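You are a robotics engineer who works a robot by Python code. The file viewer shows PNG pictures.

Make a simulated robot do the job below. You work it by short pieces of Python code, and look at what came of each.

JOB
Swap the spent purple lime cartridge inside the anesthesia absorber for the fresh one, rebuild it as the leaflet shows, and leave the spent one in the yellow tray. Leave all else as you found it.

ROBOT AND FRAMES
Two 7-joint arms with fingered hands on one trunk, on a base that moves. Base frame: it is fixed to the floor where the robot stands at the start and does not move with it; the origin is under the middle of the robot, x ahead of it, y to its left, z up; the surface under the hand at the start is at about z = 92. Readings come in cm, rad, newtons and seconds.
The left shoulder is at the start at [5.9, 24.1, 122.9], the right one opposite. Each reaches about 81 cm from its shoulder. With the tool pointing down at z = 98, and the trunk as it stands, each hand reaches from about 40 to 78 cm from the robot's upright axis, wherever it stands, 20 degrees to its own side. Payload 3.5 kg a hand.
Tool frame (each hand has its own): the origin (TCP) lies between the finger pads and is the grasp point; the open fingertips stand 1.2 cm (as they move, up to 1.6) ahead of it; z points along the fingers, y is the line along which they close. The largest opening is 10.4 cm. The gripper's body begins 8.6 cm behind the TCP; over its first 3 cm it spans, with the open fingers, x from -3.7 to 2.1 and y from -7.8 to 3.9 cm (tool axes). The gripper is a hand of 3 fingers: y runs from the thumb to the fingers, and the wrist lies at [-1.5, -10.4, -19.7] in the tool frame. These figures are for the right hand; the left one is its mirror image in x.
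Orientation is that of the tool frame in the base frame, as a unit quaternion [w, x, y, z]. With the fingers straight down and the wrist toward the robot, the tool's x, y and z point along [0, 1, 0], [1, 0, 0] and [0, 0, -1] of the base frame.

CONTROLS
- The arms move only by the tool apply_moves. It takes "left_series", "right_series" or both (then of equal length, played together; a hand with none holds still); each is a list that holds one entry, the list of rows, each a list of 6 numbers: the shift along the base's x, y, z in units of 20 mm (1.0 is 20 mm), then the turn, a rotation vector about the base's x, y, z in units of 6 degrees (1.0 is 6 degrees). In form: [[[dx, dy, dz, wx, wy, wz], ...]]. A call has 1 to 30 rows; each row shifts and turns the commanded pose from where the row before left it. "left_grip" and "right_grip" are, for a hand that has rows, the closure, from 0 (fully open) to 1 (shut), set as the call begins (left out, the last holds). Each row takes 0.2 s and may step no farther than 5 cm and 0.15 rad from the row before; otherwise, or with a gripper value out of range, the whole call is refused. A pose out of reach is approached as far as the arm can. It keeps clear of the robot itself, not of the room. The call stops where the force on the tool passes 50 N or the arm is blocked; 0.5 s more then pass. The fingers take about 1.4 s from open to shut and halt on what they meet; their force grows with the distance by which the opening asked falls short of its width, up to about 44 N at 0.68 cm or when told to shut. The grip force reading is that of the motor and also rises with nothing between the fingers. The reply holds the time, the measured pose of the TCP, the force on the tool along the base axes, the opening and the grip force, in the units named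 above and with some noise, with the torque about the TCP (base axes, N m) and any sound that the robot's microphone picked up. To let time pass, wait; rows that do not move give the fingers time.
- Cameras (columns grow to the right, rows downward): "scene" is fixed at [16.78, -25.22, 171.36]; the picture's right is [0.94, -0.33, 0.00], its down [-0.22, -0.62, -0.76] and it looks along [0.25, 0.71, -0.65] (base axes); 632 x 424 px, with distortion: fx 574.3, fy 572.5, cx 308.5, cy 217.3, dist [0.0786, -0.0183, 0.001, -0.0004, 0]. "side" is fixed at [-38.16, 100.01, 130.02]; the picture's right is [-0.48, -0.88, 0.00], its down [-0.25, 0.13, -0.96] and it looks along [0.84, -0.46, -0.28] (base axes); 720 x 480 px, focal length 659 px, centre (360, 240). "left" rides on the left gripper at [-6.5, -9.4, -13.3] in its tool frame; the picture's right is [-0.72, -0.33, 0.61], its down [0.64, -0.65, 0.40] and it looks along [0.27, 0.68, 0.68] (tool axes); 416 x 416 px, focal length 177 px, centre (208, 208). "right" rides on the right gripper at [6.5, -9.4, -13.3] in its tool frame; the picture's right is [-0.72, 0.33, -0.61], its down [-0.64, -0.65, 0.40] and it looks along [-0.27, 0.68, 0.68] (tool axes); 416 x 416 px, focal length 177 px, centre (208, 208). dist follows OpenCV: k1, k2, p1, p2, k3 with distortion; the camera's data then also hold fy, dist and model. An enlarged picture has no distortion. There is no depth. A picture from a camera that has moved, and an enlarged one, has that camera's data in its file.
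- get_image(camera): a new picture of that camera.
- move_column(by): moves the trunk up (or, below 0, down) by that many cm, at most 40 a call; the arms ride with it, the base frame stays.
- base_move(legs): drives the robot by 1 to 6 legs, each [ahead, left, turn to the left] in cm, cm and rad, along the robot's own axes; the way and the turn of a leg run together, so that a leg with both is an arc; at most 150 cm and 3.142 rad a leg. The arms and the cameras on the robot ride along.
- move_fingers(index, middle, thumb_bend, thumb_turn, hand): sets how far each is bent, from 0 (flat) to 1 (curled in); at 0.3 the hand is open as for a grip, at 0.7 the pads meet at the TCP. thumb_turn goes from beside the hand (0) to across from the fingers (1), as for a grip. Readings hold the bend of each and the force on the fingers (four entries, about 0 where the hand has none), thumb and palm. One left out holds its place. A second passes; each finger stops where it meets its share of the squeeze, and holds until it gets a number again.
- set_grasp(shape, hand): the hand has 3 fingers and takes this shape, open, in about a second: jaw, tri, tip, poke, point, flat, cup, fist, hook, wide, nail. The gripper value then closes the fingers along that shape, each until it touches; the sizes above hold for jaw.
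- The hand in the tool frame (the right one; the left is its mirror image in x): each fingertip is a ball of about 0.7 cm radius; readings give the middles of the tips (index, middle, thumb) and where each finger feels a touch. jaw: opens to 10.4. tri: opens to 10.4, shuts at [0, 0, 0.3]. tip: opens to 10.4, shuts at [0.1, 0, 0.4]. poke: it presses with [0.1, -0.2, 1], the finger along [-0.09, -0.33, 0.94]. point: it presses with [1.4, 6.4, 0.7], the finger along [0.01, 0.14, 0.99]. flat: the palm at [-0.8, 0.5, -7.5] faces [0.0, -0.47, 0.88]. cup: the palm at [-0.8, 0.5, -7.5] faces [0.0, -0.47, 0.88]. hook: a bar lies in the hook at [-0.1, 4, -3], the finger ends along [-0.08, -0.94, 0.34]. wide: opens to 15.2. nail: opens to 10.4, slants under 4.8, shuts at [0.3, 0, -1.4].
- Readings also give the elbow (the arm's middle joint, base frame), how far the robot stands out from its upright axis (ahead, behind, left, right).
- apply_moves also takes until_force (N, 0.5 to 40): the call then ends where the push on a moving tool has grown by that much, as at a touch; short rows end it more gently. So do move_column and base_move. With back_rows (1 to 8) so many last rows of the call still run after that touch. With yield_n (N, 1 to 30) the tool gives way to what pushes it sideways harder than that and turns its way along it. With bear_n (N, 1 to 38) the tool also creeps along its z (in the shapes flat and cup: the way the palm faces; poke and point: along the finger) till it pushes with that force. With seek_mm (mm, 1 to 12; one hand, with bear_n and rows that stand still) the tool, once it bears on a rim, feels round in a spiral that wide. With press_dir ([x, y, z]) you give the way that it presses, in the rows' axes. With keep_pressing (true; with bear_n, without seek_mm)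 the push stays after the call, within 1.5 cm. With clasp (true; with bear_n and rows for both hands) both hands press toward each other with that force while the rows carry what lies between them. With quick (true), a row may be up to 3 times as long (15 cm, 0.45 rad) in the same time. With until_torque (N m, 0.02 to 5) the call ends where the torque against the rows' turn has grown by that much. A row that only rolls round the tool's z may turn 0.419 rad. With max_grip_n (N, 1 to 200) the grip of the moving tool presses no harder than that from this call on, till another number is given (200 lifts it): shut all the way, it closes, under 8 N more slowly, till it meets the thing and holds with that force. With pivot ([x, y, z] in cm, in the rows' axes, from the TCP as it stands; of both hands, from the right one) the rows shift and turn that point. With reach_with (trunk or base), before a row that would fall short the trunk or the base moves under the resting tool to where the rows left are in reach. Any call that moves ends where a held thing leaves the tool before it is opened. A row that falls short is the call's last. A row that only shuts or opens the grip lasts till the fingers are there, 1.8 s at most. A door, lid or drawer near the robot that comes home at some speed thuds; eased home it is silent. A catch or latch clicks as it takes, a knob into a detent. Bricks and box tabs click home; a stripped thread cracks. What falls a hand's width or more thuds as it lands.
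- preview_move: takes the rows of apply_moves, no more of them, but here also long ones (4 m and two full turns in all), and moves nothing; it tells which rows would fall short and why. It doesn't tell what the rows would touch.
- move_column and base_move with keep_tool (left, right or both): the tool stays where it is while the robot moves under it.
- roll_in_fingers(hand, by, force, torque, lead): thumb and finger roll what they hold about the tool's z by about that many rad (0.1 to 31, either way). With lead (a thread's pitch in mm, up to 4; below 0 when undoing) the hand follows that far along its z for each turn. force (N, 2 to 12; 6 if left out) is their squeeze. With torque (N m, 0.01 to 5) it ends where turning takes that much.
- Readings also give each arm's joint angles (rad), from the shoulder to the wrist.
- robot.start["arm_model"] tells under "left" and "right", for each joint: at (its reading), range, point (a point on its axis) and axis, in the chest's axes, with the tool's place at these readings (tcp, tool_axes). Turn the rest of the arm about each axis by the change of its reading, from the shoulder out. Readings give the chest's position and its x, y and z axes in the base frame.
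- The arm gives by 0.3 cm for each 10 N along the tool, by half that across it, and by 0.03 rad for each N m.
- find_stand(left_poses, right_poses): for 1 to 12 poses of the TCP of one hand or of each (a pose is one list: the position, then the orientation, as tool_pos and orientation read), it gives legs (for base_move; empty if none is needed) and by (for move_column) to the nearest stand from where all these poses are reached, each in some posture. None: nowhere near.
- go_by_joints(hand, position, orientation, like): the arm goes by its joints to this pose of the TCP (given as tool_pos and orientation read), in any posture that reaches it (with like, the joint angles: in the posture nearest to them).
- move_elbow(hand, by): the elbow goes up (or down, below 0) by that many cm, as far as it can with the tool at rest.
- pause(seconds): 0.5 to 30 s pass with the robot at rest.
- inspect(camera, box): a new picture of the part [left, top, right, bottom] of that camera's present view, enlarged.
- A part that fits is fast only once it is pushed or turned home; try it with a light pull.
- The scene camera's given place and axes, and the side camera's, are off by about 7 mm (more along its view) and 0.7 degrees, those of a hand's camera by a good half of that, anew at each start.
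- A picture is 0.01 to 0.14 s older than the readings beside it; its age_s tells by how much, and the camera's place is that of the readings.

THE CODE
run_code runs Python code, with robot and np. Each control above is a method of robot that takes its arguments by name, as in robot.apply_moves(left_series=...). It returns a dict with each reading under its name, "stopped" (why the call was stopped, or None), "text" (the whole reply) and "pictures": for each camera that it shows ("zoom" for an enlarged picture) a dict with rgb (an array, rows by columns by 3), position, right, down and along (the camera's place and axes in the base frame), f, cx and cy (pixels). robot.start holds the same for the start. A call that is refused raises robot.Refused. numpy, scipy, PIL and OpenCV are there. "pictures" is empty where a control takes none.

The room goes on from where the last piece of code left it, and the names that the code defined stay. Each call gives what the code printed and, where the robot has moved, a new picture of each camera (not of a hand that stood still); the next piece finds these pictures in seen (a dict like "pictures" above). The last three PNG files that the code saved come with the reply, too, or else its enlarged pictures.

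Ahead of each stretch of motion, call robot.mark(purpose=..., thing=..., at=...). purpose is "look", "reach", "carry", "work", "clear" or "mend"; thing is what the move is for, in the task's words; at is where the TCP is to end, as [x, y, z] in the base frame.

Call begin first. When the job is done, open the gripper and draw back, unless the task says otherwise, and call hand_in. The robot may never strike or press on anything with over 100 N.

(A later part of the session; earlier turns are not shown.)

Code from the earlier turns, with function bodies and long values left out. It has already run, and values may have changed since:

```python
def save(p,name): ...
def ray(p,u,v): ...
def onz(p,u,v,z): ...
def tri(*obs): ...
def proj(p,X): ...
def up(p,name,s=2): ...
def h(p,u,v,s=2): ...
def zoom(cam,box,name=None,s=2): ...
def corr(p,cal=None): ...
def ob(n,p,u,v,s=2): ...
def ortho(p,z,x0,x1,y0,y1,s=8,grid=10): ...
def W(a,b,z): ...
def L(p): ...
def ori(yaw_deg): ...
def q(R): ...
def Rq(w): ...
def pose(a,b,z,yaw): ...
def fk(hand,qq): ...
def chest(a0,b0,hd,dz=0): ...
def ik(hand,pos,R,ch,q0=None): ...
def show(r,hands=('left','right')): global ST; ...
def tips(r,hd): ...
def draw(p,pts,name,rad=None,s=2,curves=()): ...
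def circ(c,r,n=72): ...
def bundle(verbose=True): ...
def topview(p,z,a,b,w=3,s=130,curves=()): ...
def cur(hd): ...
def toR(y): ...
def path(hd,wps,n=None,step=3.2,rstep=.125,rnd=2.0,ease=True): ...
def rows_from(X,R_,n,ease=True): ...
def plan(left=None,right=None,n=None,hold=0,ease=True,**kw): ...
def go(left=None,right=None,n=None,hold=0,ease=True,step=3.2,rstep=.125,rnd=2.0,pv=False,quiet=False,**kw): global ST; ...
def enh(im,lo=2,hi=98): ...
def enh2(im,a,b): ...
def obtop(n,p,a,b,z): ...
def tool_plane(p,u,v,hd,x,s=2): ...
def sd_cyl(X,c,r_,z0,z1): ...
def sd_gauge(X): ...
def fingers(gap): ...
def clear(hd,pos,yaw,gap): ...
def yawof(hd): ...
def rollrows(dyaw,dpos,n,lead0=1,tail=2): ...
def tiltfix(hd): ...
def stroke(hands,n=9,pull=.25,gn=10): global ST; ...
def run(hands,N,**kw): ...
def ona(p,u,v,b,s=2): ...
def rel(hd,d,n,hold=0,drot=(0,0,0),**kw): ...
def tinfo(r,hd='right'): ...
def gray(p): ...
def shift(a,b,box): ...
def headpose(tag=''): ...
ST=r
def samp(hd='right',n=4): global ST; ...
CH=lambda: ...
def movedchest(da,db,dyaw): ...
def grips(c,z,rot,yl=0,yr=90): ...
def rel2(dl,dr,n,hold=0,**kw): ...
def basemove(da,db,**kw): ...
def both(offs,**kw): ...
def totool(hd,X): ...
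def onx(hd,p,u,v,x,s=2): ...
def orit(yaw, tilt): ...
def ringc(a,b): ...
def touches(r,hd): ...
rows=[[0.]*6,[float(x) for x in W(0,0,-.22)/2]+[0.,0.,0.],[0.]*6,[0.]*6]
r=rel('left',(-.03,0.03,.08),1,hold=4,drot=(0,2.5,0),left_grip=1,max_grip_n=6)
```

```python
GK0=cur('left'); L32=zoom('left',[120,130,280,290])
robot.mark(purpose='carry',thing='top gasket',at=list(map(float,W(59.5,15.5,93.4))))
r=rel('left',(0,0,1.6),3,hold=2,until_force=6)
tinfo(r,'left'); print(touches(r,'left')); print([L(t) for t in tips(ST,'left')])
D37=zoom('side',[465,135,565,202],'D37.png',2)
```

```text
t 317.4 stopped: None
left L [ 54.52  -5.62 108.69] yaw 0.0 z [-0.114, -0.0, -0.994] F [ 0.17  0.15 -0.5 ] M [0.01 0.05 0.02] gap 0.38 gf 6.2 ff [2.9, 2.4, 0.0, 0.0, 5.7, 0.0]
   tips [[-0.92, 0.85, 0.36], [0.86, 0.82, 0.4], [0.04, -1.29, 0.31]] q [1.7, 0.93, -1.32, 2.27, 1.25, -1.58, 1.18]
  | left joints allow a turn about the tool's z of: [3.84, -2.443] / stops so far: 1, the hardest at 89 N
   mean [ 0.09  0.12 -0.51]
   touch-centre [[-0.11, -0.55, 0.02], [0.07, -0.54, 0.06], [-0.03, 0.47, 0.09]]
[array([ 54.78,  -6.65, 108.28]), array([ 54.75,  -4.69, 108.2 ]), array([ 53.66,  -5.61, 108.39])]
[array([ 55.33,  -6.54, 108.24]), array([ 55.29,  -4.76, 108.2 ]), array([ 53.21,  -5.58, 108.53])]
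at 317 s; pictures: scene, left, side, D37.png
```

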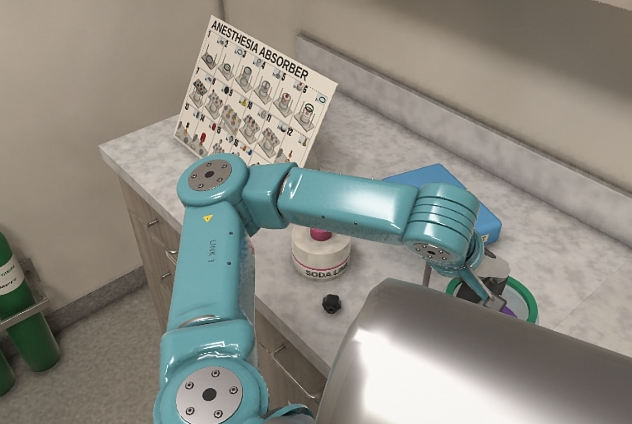

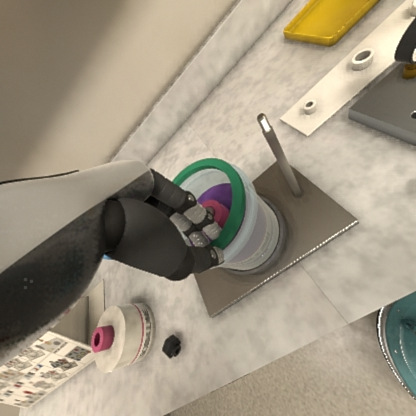

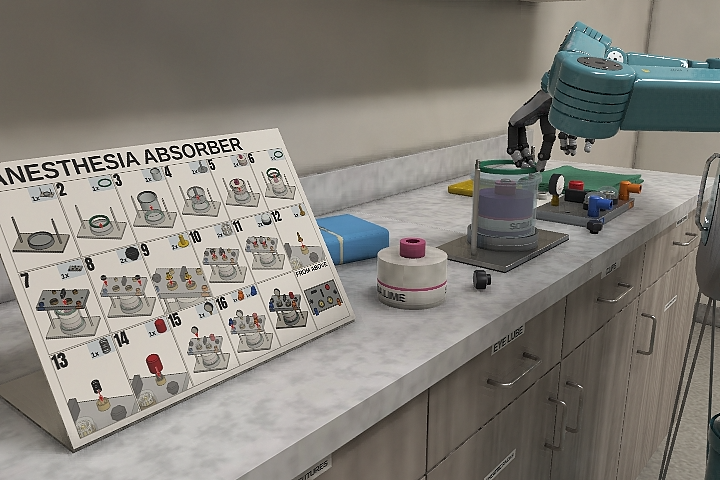

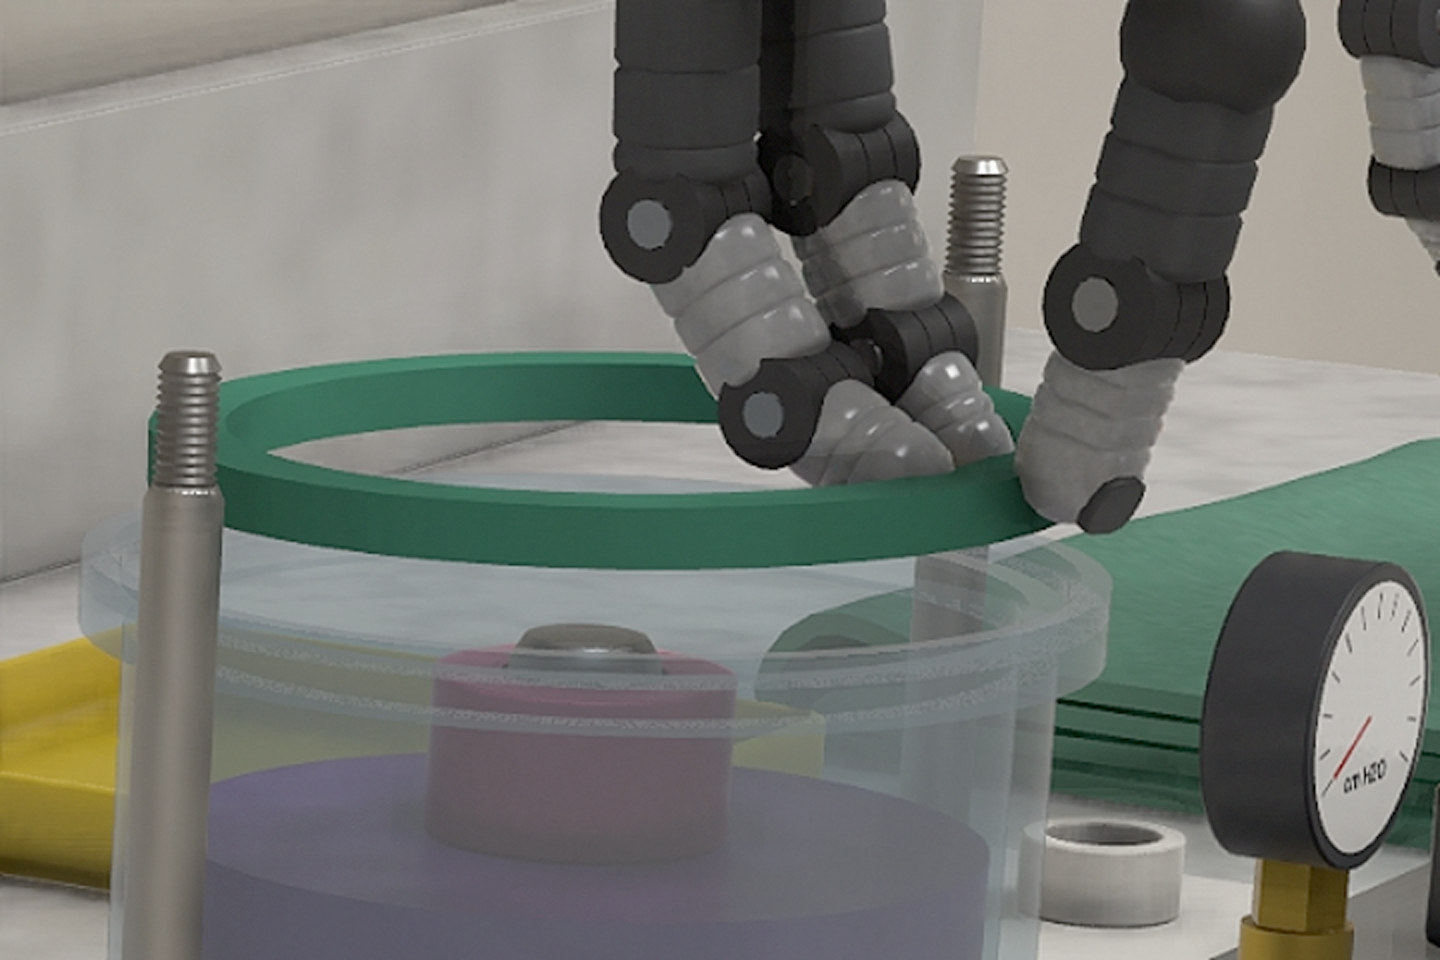

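```python
pl,_=cur('left'); pr_,_=cur('right')
wl=[(pl[0],pl[1],113.8),(59.5,15.5,113.8),(59.5,15.5,94.6)]
wr=[(62.5,-40,114.5,68),(60.2,-11,114.5,47),(60,-5.75,109,45)]
r=go(left=wl,right=wr,pv=True,step=3.0,rnd=2.5)
if 'every row is in reach' in r['text']:
    r=go(left=wl,right=wr,step=3.0,rnd=2.5,hold=1)
    tinfo(r,'left')
    D38=zoom('side',[430,130,580,290],'D38.png',2)
    R41=zoom('right',[110,150,290,330],'R41.png',2)
```

```text
18 rows; every row is in reach
left fingertips at the last pose, as now bent (base frame): [[50.8, 35.5, 94.4], [50.2, 37.1, 94.4], [48.5, 35.6, 94.7]]
right fingertips at the last pose, as now bent (base frame): [[58.5, 19.9, 108.7], [60.0, 19.2, 108.7], [56.6, 13.7, 108.8]]
t 321.5 stopped: None
left L [59.58 15.28 94.86] yaw 0.0 z [-0.111, 0.004, -0.994] F [-0.19  0.07 -1.3 ] M [0.01 0.03 0.  ] gap 0.38 gf 5.6 ff [2.9, 2.6, 0.0, 0.0, 5.7, 0.0]
   tips [[-0.92, 0.85, 0.36], [0.86, 0.82, 0.4], [0.04, -1.29, 0.31]] q [1.32, 1.27, -1.38, 1.8, 1.19, -0.96, 0.5]
right L [ 60.1   -5.52 109.11] yaw 45.2 z [-0.007, -0.003, -1.0] F [ 0.13 -0.48  0.  ] M [ 0.   -0.04 -0.01] gap 4.68 gf 0.2 ff [0.0, 0.0, 0.0, 0.1, 0.1, 0.0]
   tips [[0.73, 3.02, 0.46], [-0.9, 3.15, 0.37], [0.02, -3.25, 0.34]] q [1.87, -0.13, -1.6, 1.33, 1.28, -1.13, 0.9]
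  | left joints allow a turn about the tool's z of: [1.92, -2.967] / right joints allow a turn about the tool's z of: [0.698, -1.222] / stops so far: 1, the hardest at 89 N
   touch-centre [[-0.12, -0.56, -0.07], [0.13, -0.62, 0.06], [0.05, 0.64, 0.06]]
at 322 s; pictures: scene, right, left, side, D38.png, R41.png
```

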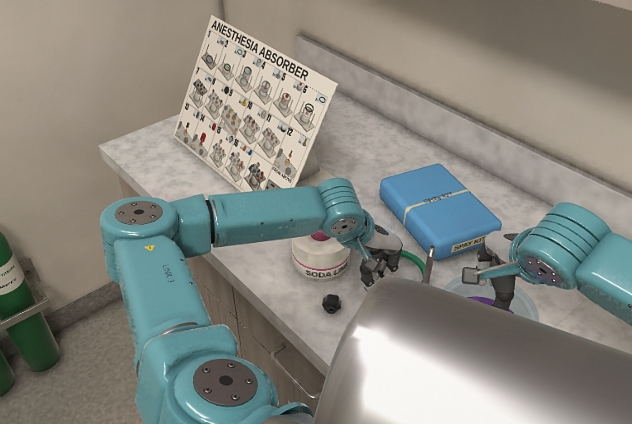

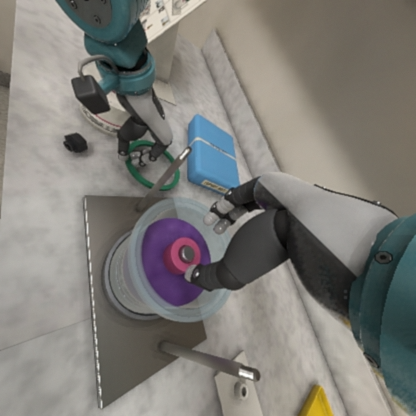

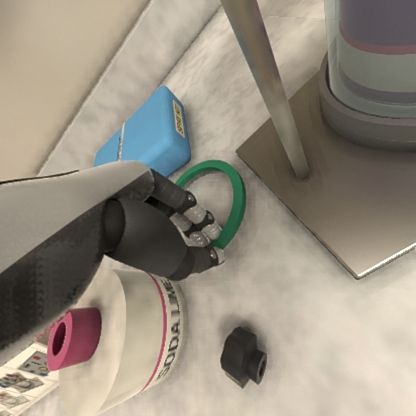

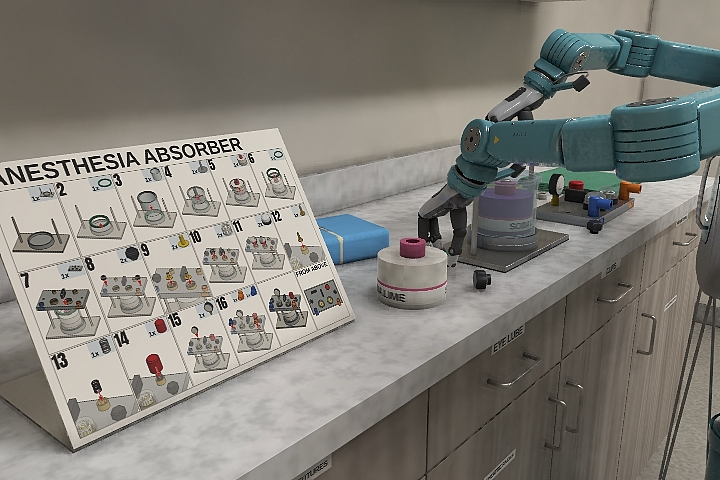

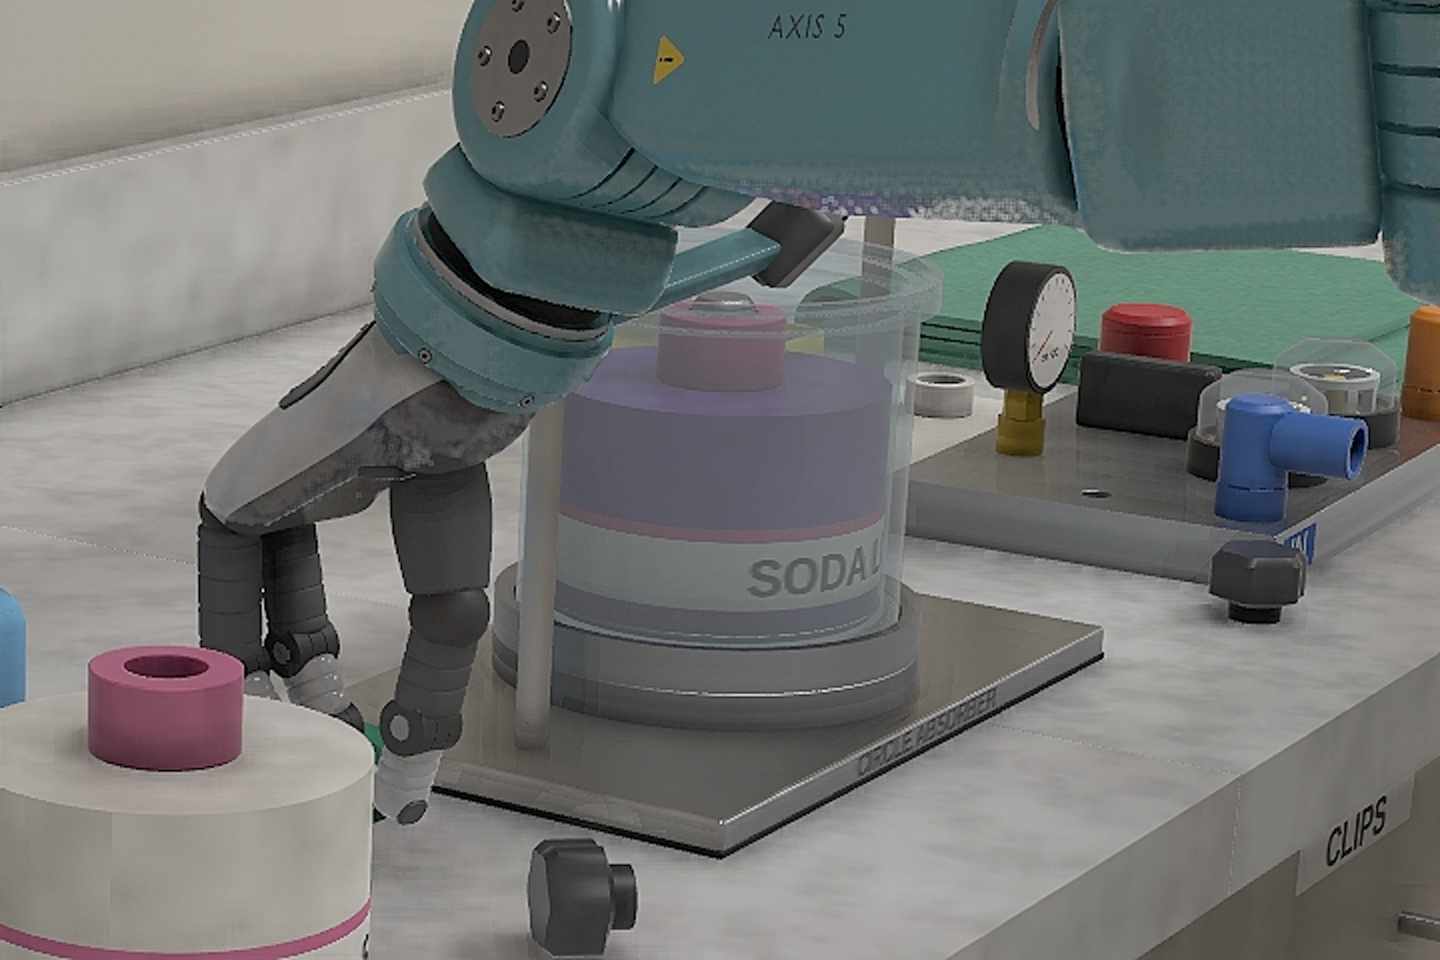

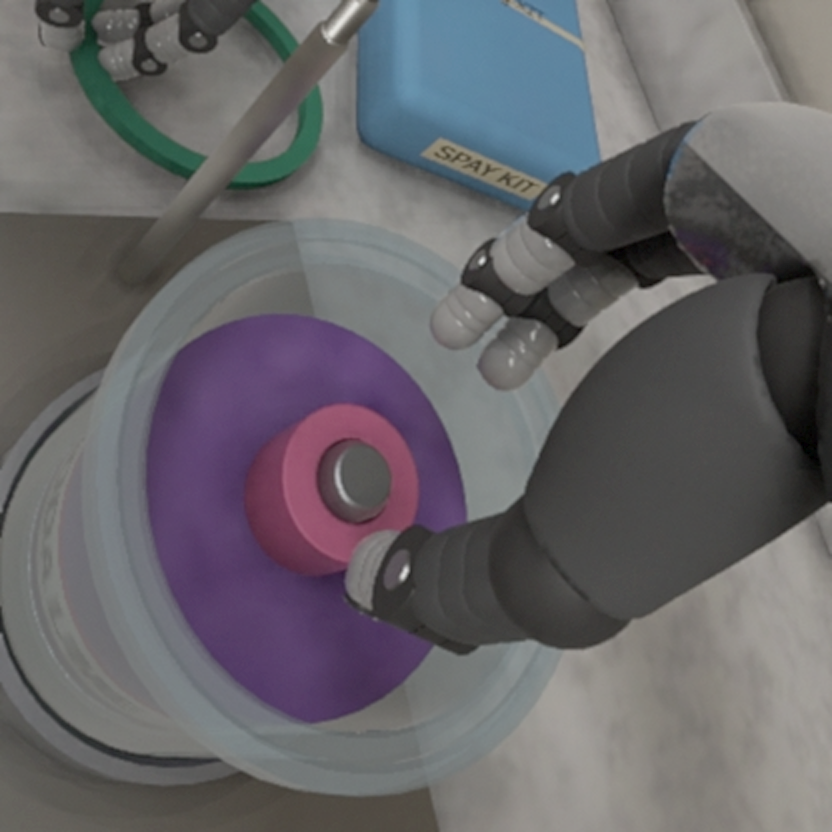

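```python
def cartc(a,b,zt=104.95):
    return [circ(W(a,b,zt),2.0),circ(W(a,b,zt),1.05),circ(W(a,b,zt-2.2),2.0),circ(W(a,b,zt-2.2),5.35),circ(W(a,b,106.45),6.75),circ(W(a,b,106.1),5.6)]
draw(R41,list(tips(ST,'right')),'R41o.png',rad=.66,curves=cartc(60,-5.75))
r=rel('left',(0,0,-1.55),4,hold=1,until_force=4)
print(touches(r,'left'))
L33=zoom('left',[120,130,280,290],'L33.png',2)
```

```text
t 322.9 stopped: None
left L [59.57 15.17 93.38] yaw 0.0 z [-0.109, 0.003, -0.994] F [0.09 0.5  1.  ] M [ 0.03 -0.    0.03] gap 0.38 gf 6.0 ff [3.9, 2.4, 0.0, 0.1, 5.8, 0.0]
   tips [[-0.92, 0.85, 0.36], [0.86, 0.82, 0.4], [0.04, -1.29, 0.31]] q [1.29, 1.27, -1.39, 1.79, 1.16, -0.93, 0.51]
  | left joints allow a turn about the tool's z of: [1.92, -2.967] / stops so far: 1, the hardest at 89 N
[array([59.92, 14.35, 92.72]), array([59.76, 16.12, 92.91]), array([58.8 , 15.09, 93.01])]
at 323 s; pictures: scene, left, side, R41o.png, L33.png
```

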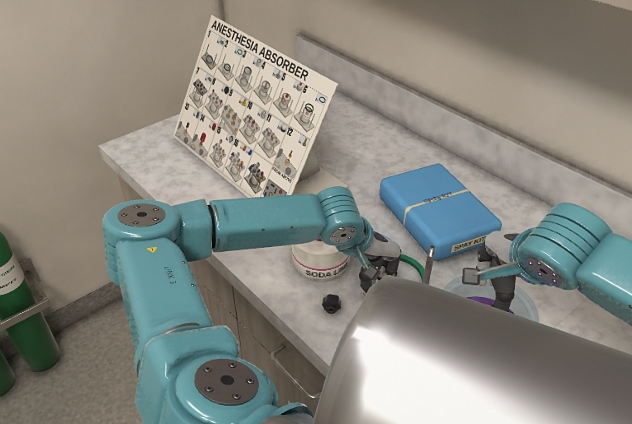

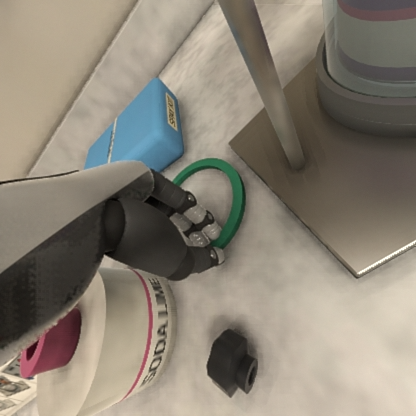

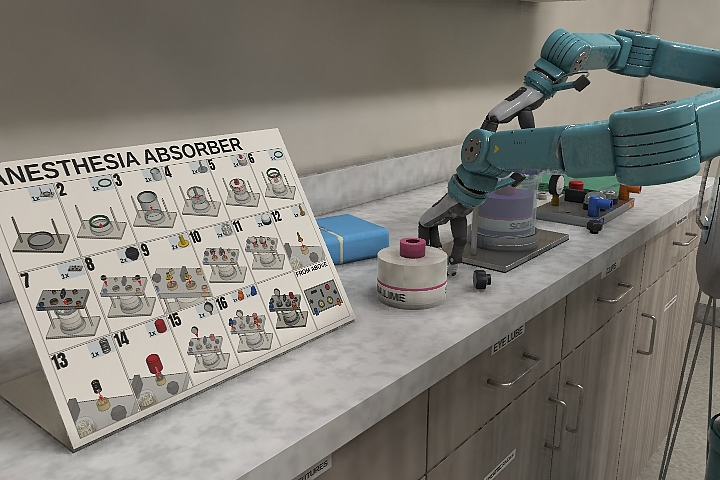

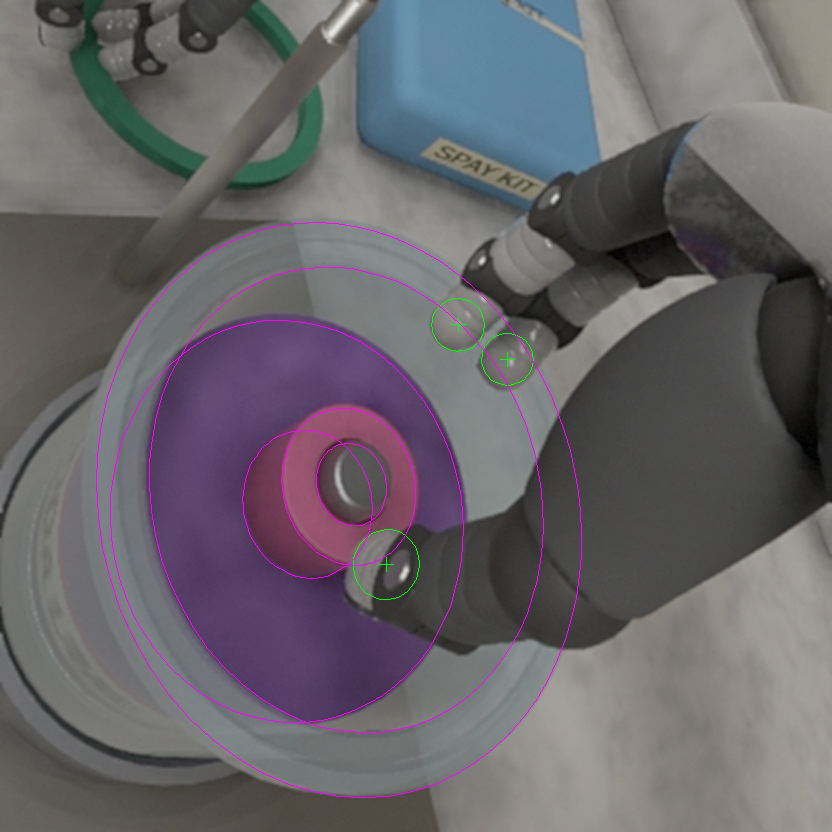

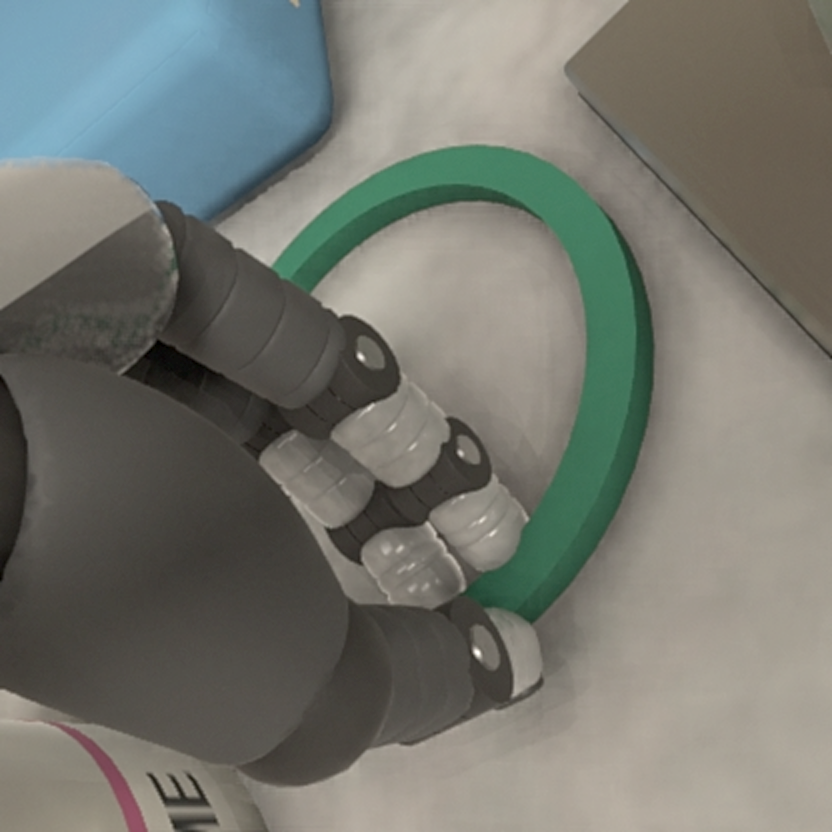

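```python
GK1=cur('left'); pl,_=cur('left')
robot.mark(purpose='clear',thing='top gasket',at=list(map(float,W(pl[0],pl[1],96))))
rows=[[0.]*6,[float(x) for x in W(0,0,.4)/2]+[0.,0.,0.],[float(x) for x in W(0,0,2.2)/2]+[0.,0.,0.]]
r=robot.apply_moves(left_series=[rows],left_grip=.575); ST=r
print(r['stopped'],L(r['left_tool_pos']),L(r['left_force']))
robot.mark(purpose='reach',thing='spent cartridge',at=list(map(float,W(59.9,-5.85,104.65))))
pl,_=cur('left')
r=go(left=[(pl[0]-.3,pl[1]+1,104.5,orit(0,2)),(57.8,26,104.8,orit(0,-5)),(57.7,27.52,103.2)],right=[(59.92,-5.83,107,orit(45,-5))],right_grip=.575,hold=1)
L34=zoom('left',[120,130,300,310]); R42=zoom('right',[110,150,290,330])
draw(L34,list(tips(ST,'left')),'L34o.png',rad=.66,curves=cartc(57.77,27.52,101.22)[:4])
draw(R42,list(tips(ST,'right')),'R42o.png',rad=.66,curves=cartc(60,-5.75))
D39=zoom('side',[370,205,460,265])
draw(D39,list(tips(ST,'left')),'D39o.png',rad=.66,curves=cartc(57.77,27.52,101.22)[:4])
```

```text
None [59.58 15.17 95.81] [-0.21  0.83  1.  ]
t 327.3 stopped: None
left L [ 57.56  27.69 103.18] yaw -0.1 z [0.079, 0.001, -0.997] F [ 0.85 -0.01 -0.4 ] M [-0.   -0.01 -0.02] gap 4.51 gf 0.1 ff [0.0, 0.1, 0.1, 0.0, 0.0, 0.1]
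   tips [[-0.96, 2.86, 0.37], [0.92, 2.88, 0.34], [-0.11, -3.01, 0.31]] q [1.33, 1.53, -1.24, 1.64, 1.57, -0.83, -0.02]
right L [ 59.84  -6.02 106.95] yaw 44.9 z [0.061, 0.06, -0.996] F [0.03 0.63 0.7 ] M [-0.02  0.03  0.01] gap 4.51 gf 0.0 ff [0.0, 0.1, 0.0, 0.0, 0.0, 0.0]
   tips [[0.81, 2.96, 0.41], [-0.9, 2.92, 0.36], [0.08, -2.98, 0.28]] q [1.81, -0.07, -1.63, 1.48, 1.09, -1.09, 1.05]
  | left joints allow a turn about the tool's z of: [1.571, -3.142] / right joints allow a turn about the tool's z of: [0.873, -1.396] / stops so far: 1, the hardest at 89 N
at 327 s; pictures: scene, right, left, side, L34o.png, R42o.png, D39o.png
```

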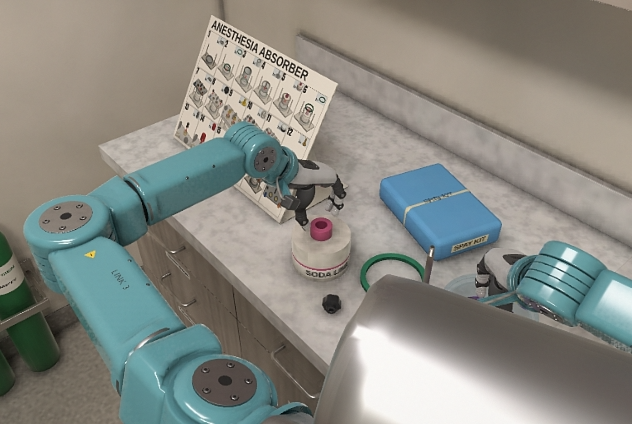

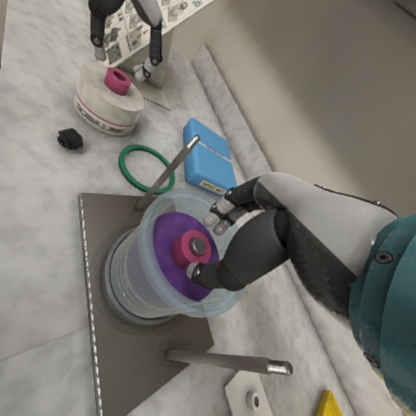

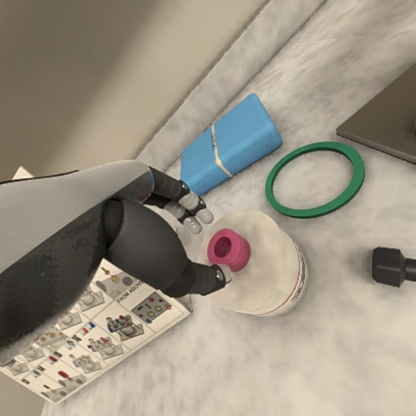

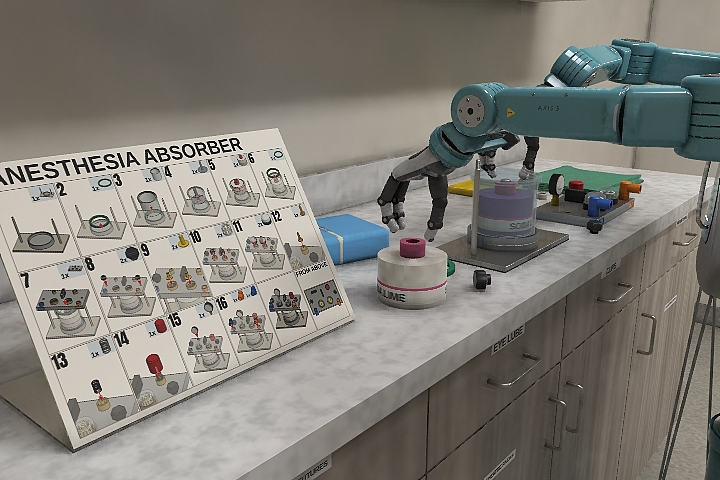

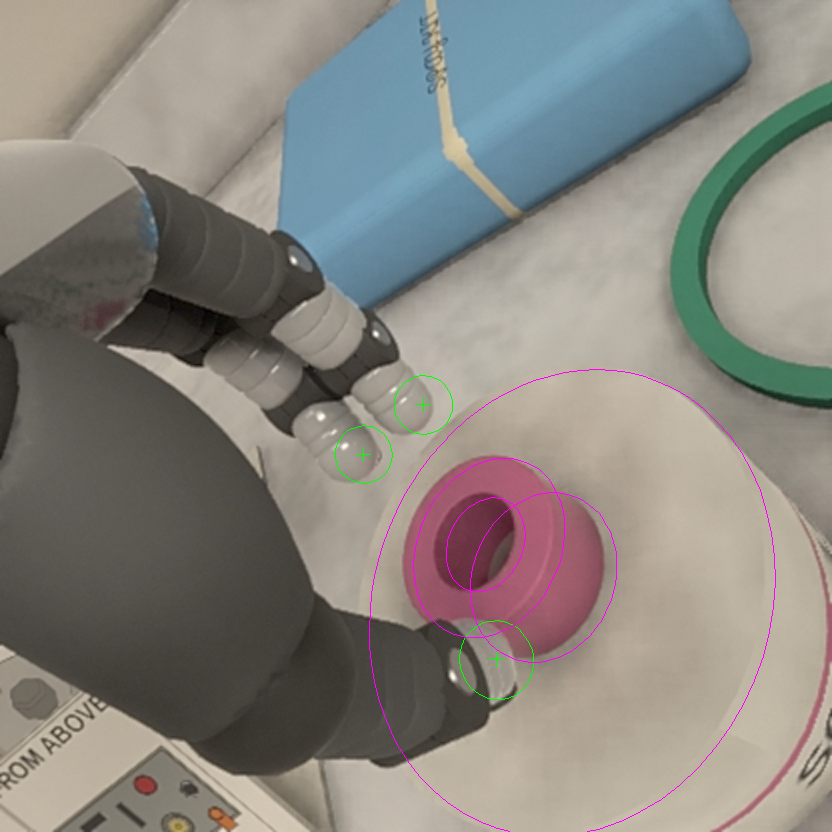

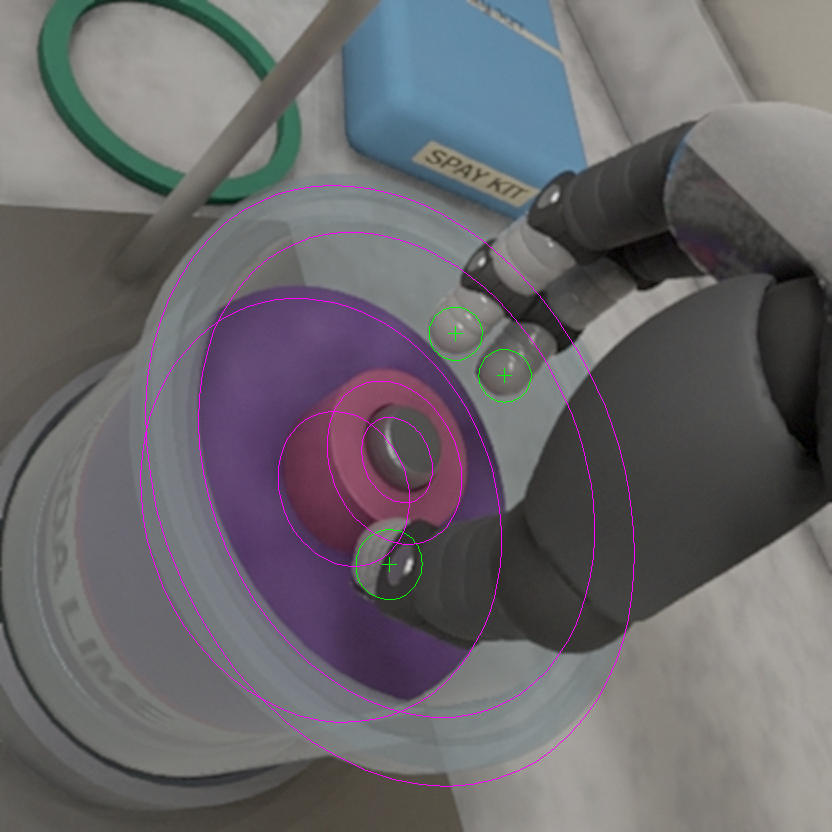

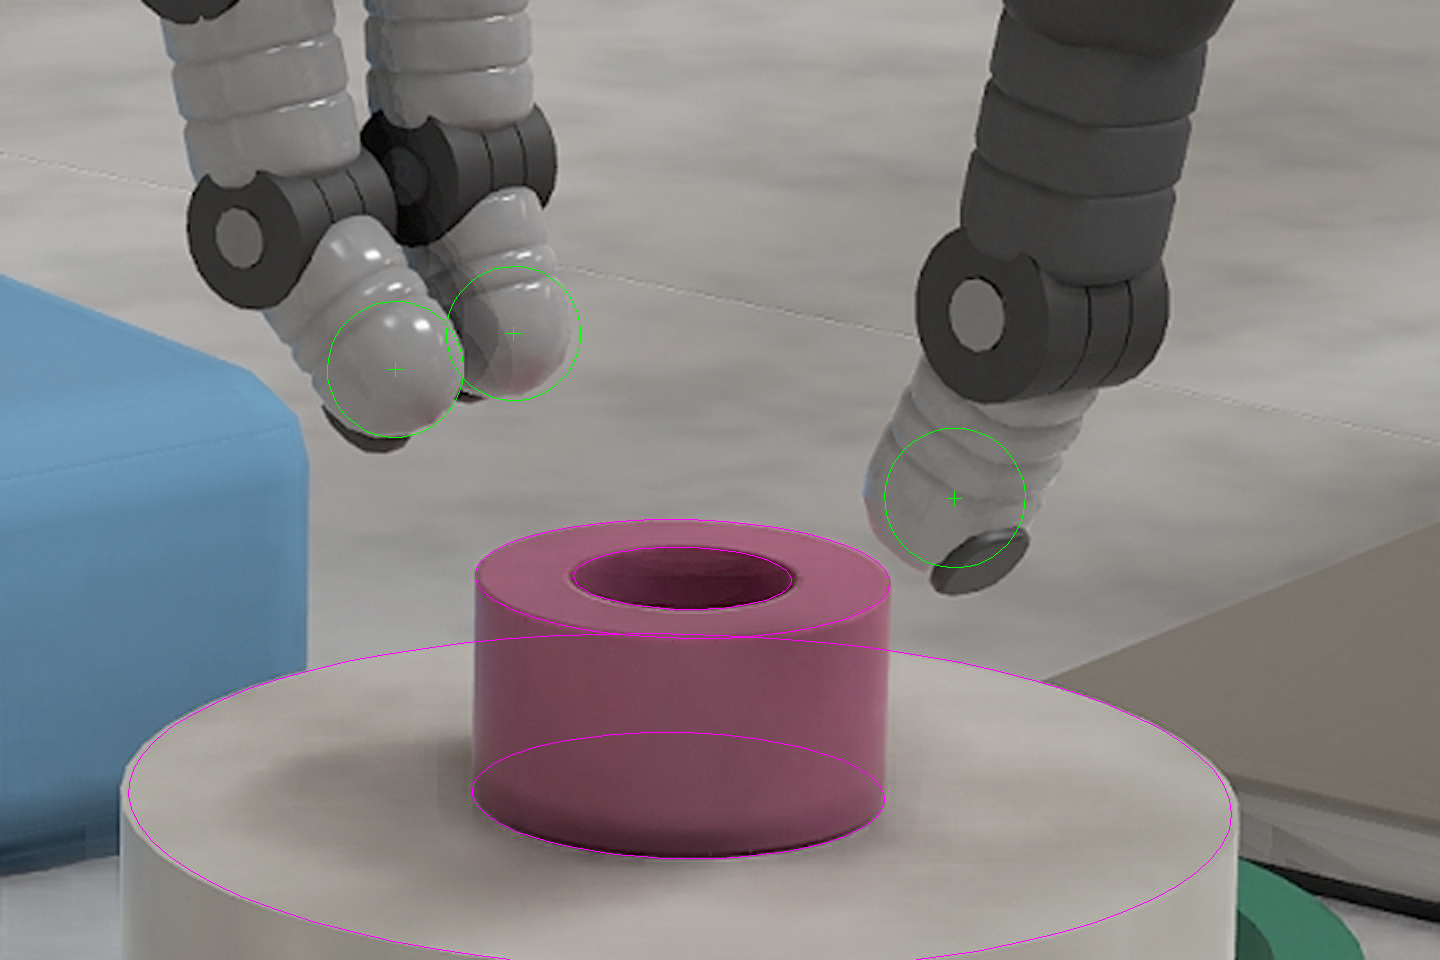

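```python
pl,_=cur('left'); pr_,_=cur('right')
r=rel2(np.array([57.7,27.55,100.85])-pl,np.array([59.95,-5.83,104.6])-pr_,4,hold=1,until_force=6)
print([L(t) for t in tips(ST,'right')],touches(r,'right'),touches(r,'left'))
D40=zoom('side',[470,145,550,198])
draw(D40,list(tips(ST,'right')),'D40o.png',rad=.66,curves=cartc(60,-5.75)[:4])
R43=zoom('right',[110,150,290,330],'R43.png'); L35=zoom('left',[120,130,300,310],'L35.png')
```

```text
t 328.9 stopped: None
left L [ 57.75  27.53 100.89] yaw -0.2 z [0.079, 0.001, -0.997] F [-0.53  0.85  0.3 ] M [-0.01  0.01 -0.02] gap 4.51 gf 0.1 ff [0.1, 0.0, 0.0, 0.0, 0.0, 0.1]
   tips [[-0.96, 2.86, 0.37], [0.92, 2.88, 0.34], [-0.11, -3.01, 0.31]] q [1.3, 1.53, -1.26, 1.64, 1.56, -0.77, -0.01]
right L [ 59.95  -5.94 104.43] yaw 44.9 z [0.061, 0.06, -0.996] F [ 0.4  -0.91 -0.2 ] M [ 0.02 -0.01 -0.02] gap 4.51 gf 0.0 ff [0.1, 0.0, 0.0, 0.1, 0.0, 0.0]
   tips [[0.81, 2.96, 0.41], [-0.9, 2.92, 0.36], [0.08, -2.98, 0.28]] q [1.73, -0.07, -1.6, 1.48, 1.0, -1.11, 1.04]
  | left joints allow a turn about the tool's z of: [1.571, -3.142] / right joints allow a turn about the tool's z of: [0.873, -1.396] / stops so far: 1, the hardest at 89 N
[array([ 61.49,  -3.26, 104.28]), array([ 62.67,  -4.51, 104.32]), array([ 57.81,  -7.97, 103.9 ])] [None, None, None] [None, None, None]
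at 329 s; pictures: scene, right, left, side, D40o.png, R43.png, L35.png
```

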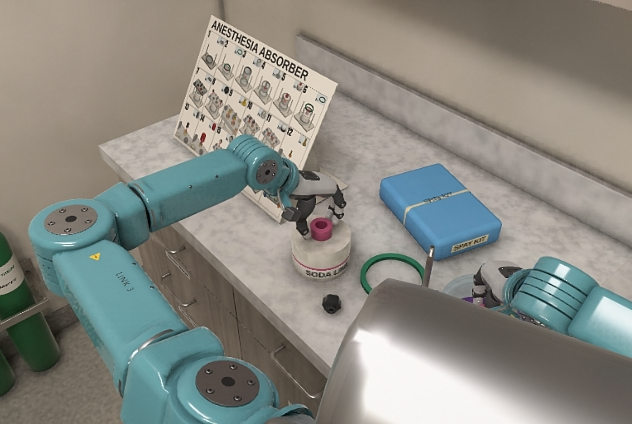

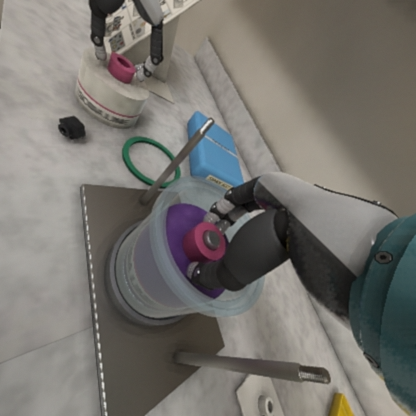

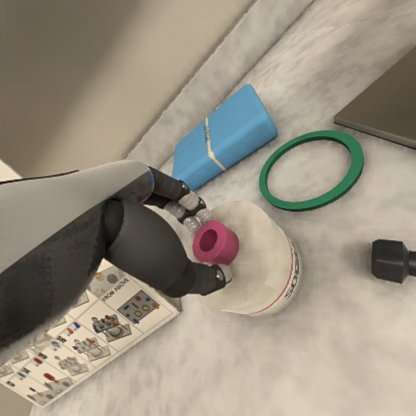

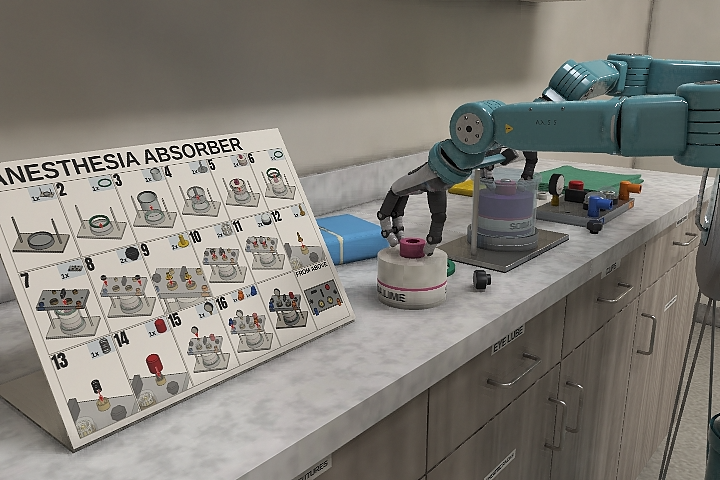

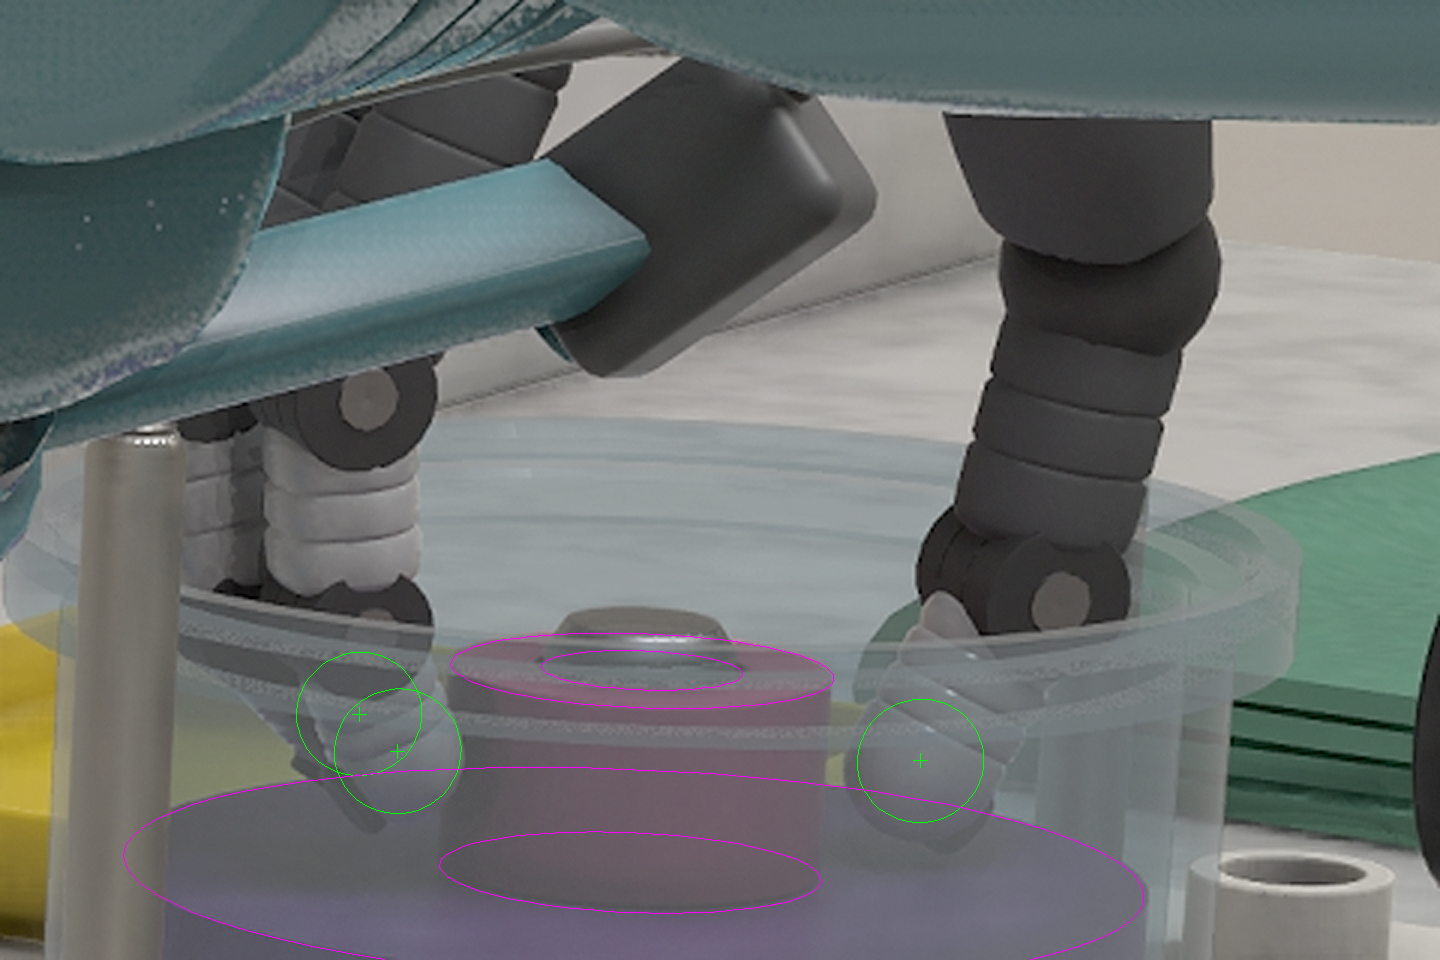

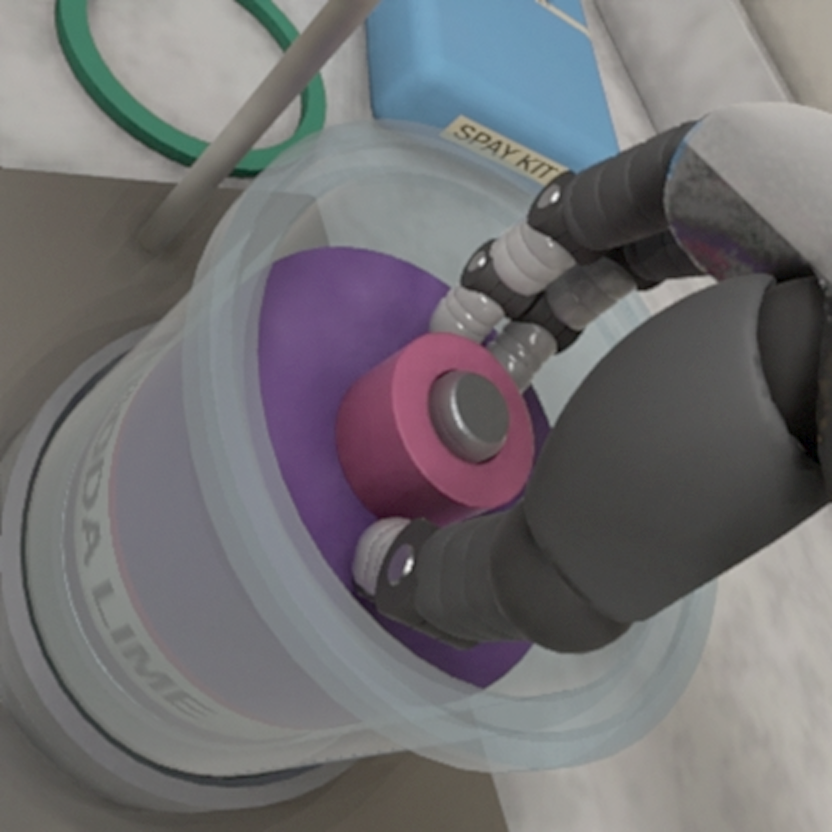

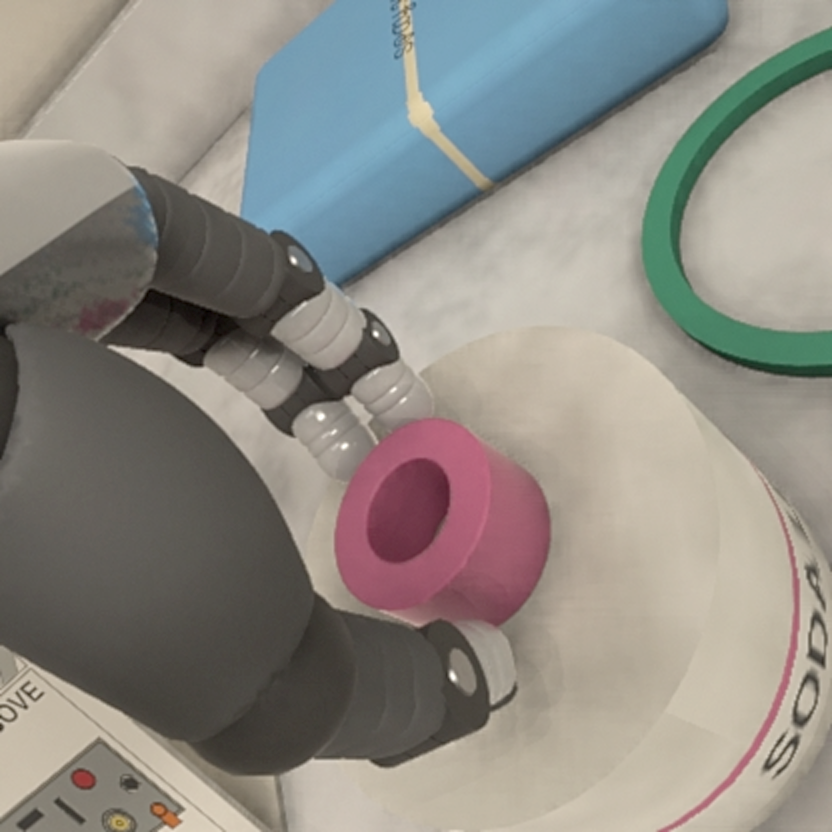

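```python
r=rel2((0,0,-.15),(0,0,0),1,hold=4,left_grip=1,right_grip=1,max_grip_n=16)
for hd in ('left','right'): tinfo(r,hd); print(touches(r,hd))
```

```text
t 330.4 stopped: None
left L [ 57.63  27.63 100.74] yaw -0.1 z [0.079, 0.001, -0.997] F [1.02 0.67 0.8 ] M [ 0.01  0.01 -0.01] gap 3.29 gf 12.3 ff [6.5, 5.7, 0.0, 0.0, 10.5, 0.1]
   tips [[-0.86, 2.43, 0.48], [0.96, 2.19, 0.4], [0.08, -2.46, 0.34]] q [1.29, 1.52, -1.26, 1.64, 1.56, -0.77, -0.01]
right L [ 59.98  -5.94 104.45] yaw 44.9 z [0.061, 0.06, -0.996] F [ 0.31  0.52 -0.3 ] M [-0.01  0.01  0.01] gap 3.4 gf 12.0 ff [5.0, 5.1, 0.1, 0.0, 8.8, 0.0]
   tips [[0.85, 2.37, 0.44], [-0.84, 2.42, 0.43], [-0.02, -2.39, 0.34]] q [1.73, -0.07, -1.6, 1.48, 1.0, -1.11, 1.03]
  | left joints allow a turn about the tool's z of: [1.571, -3.142] / right joints allow a turn about the tool's z of: [0.873, -1.396] / stops so far: 1, the hardest at 89 N
   mean left [0.36 0.06 0.67]
   mean right [ 0.66  0.46 -0.17]
   touch-centre [[0.1, -0.52, -0.13], [-0.39, -0.33, 0.1], [-0.08, 0.61, 0.0]]
[array([ 59.57,  26.86, 100.54]), array([ 59.53,  28.2 , 100.39]), array([ 55.82,  27.63, 100.25])]
   touch-centre [[-0.16, -0.37, -0.1], [0.13, -0.53, -0.18], [0.05, 0.4, 0.0]]
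[array([ 60.93,  -4.02, 104.28]), array([ 61.83,  -5.1 , 104.36]), array([ 58.58,  -7.29, 103.94])]
at 330 s; pictures: scene, right, left, side
```

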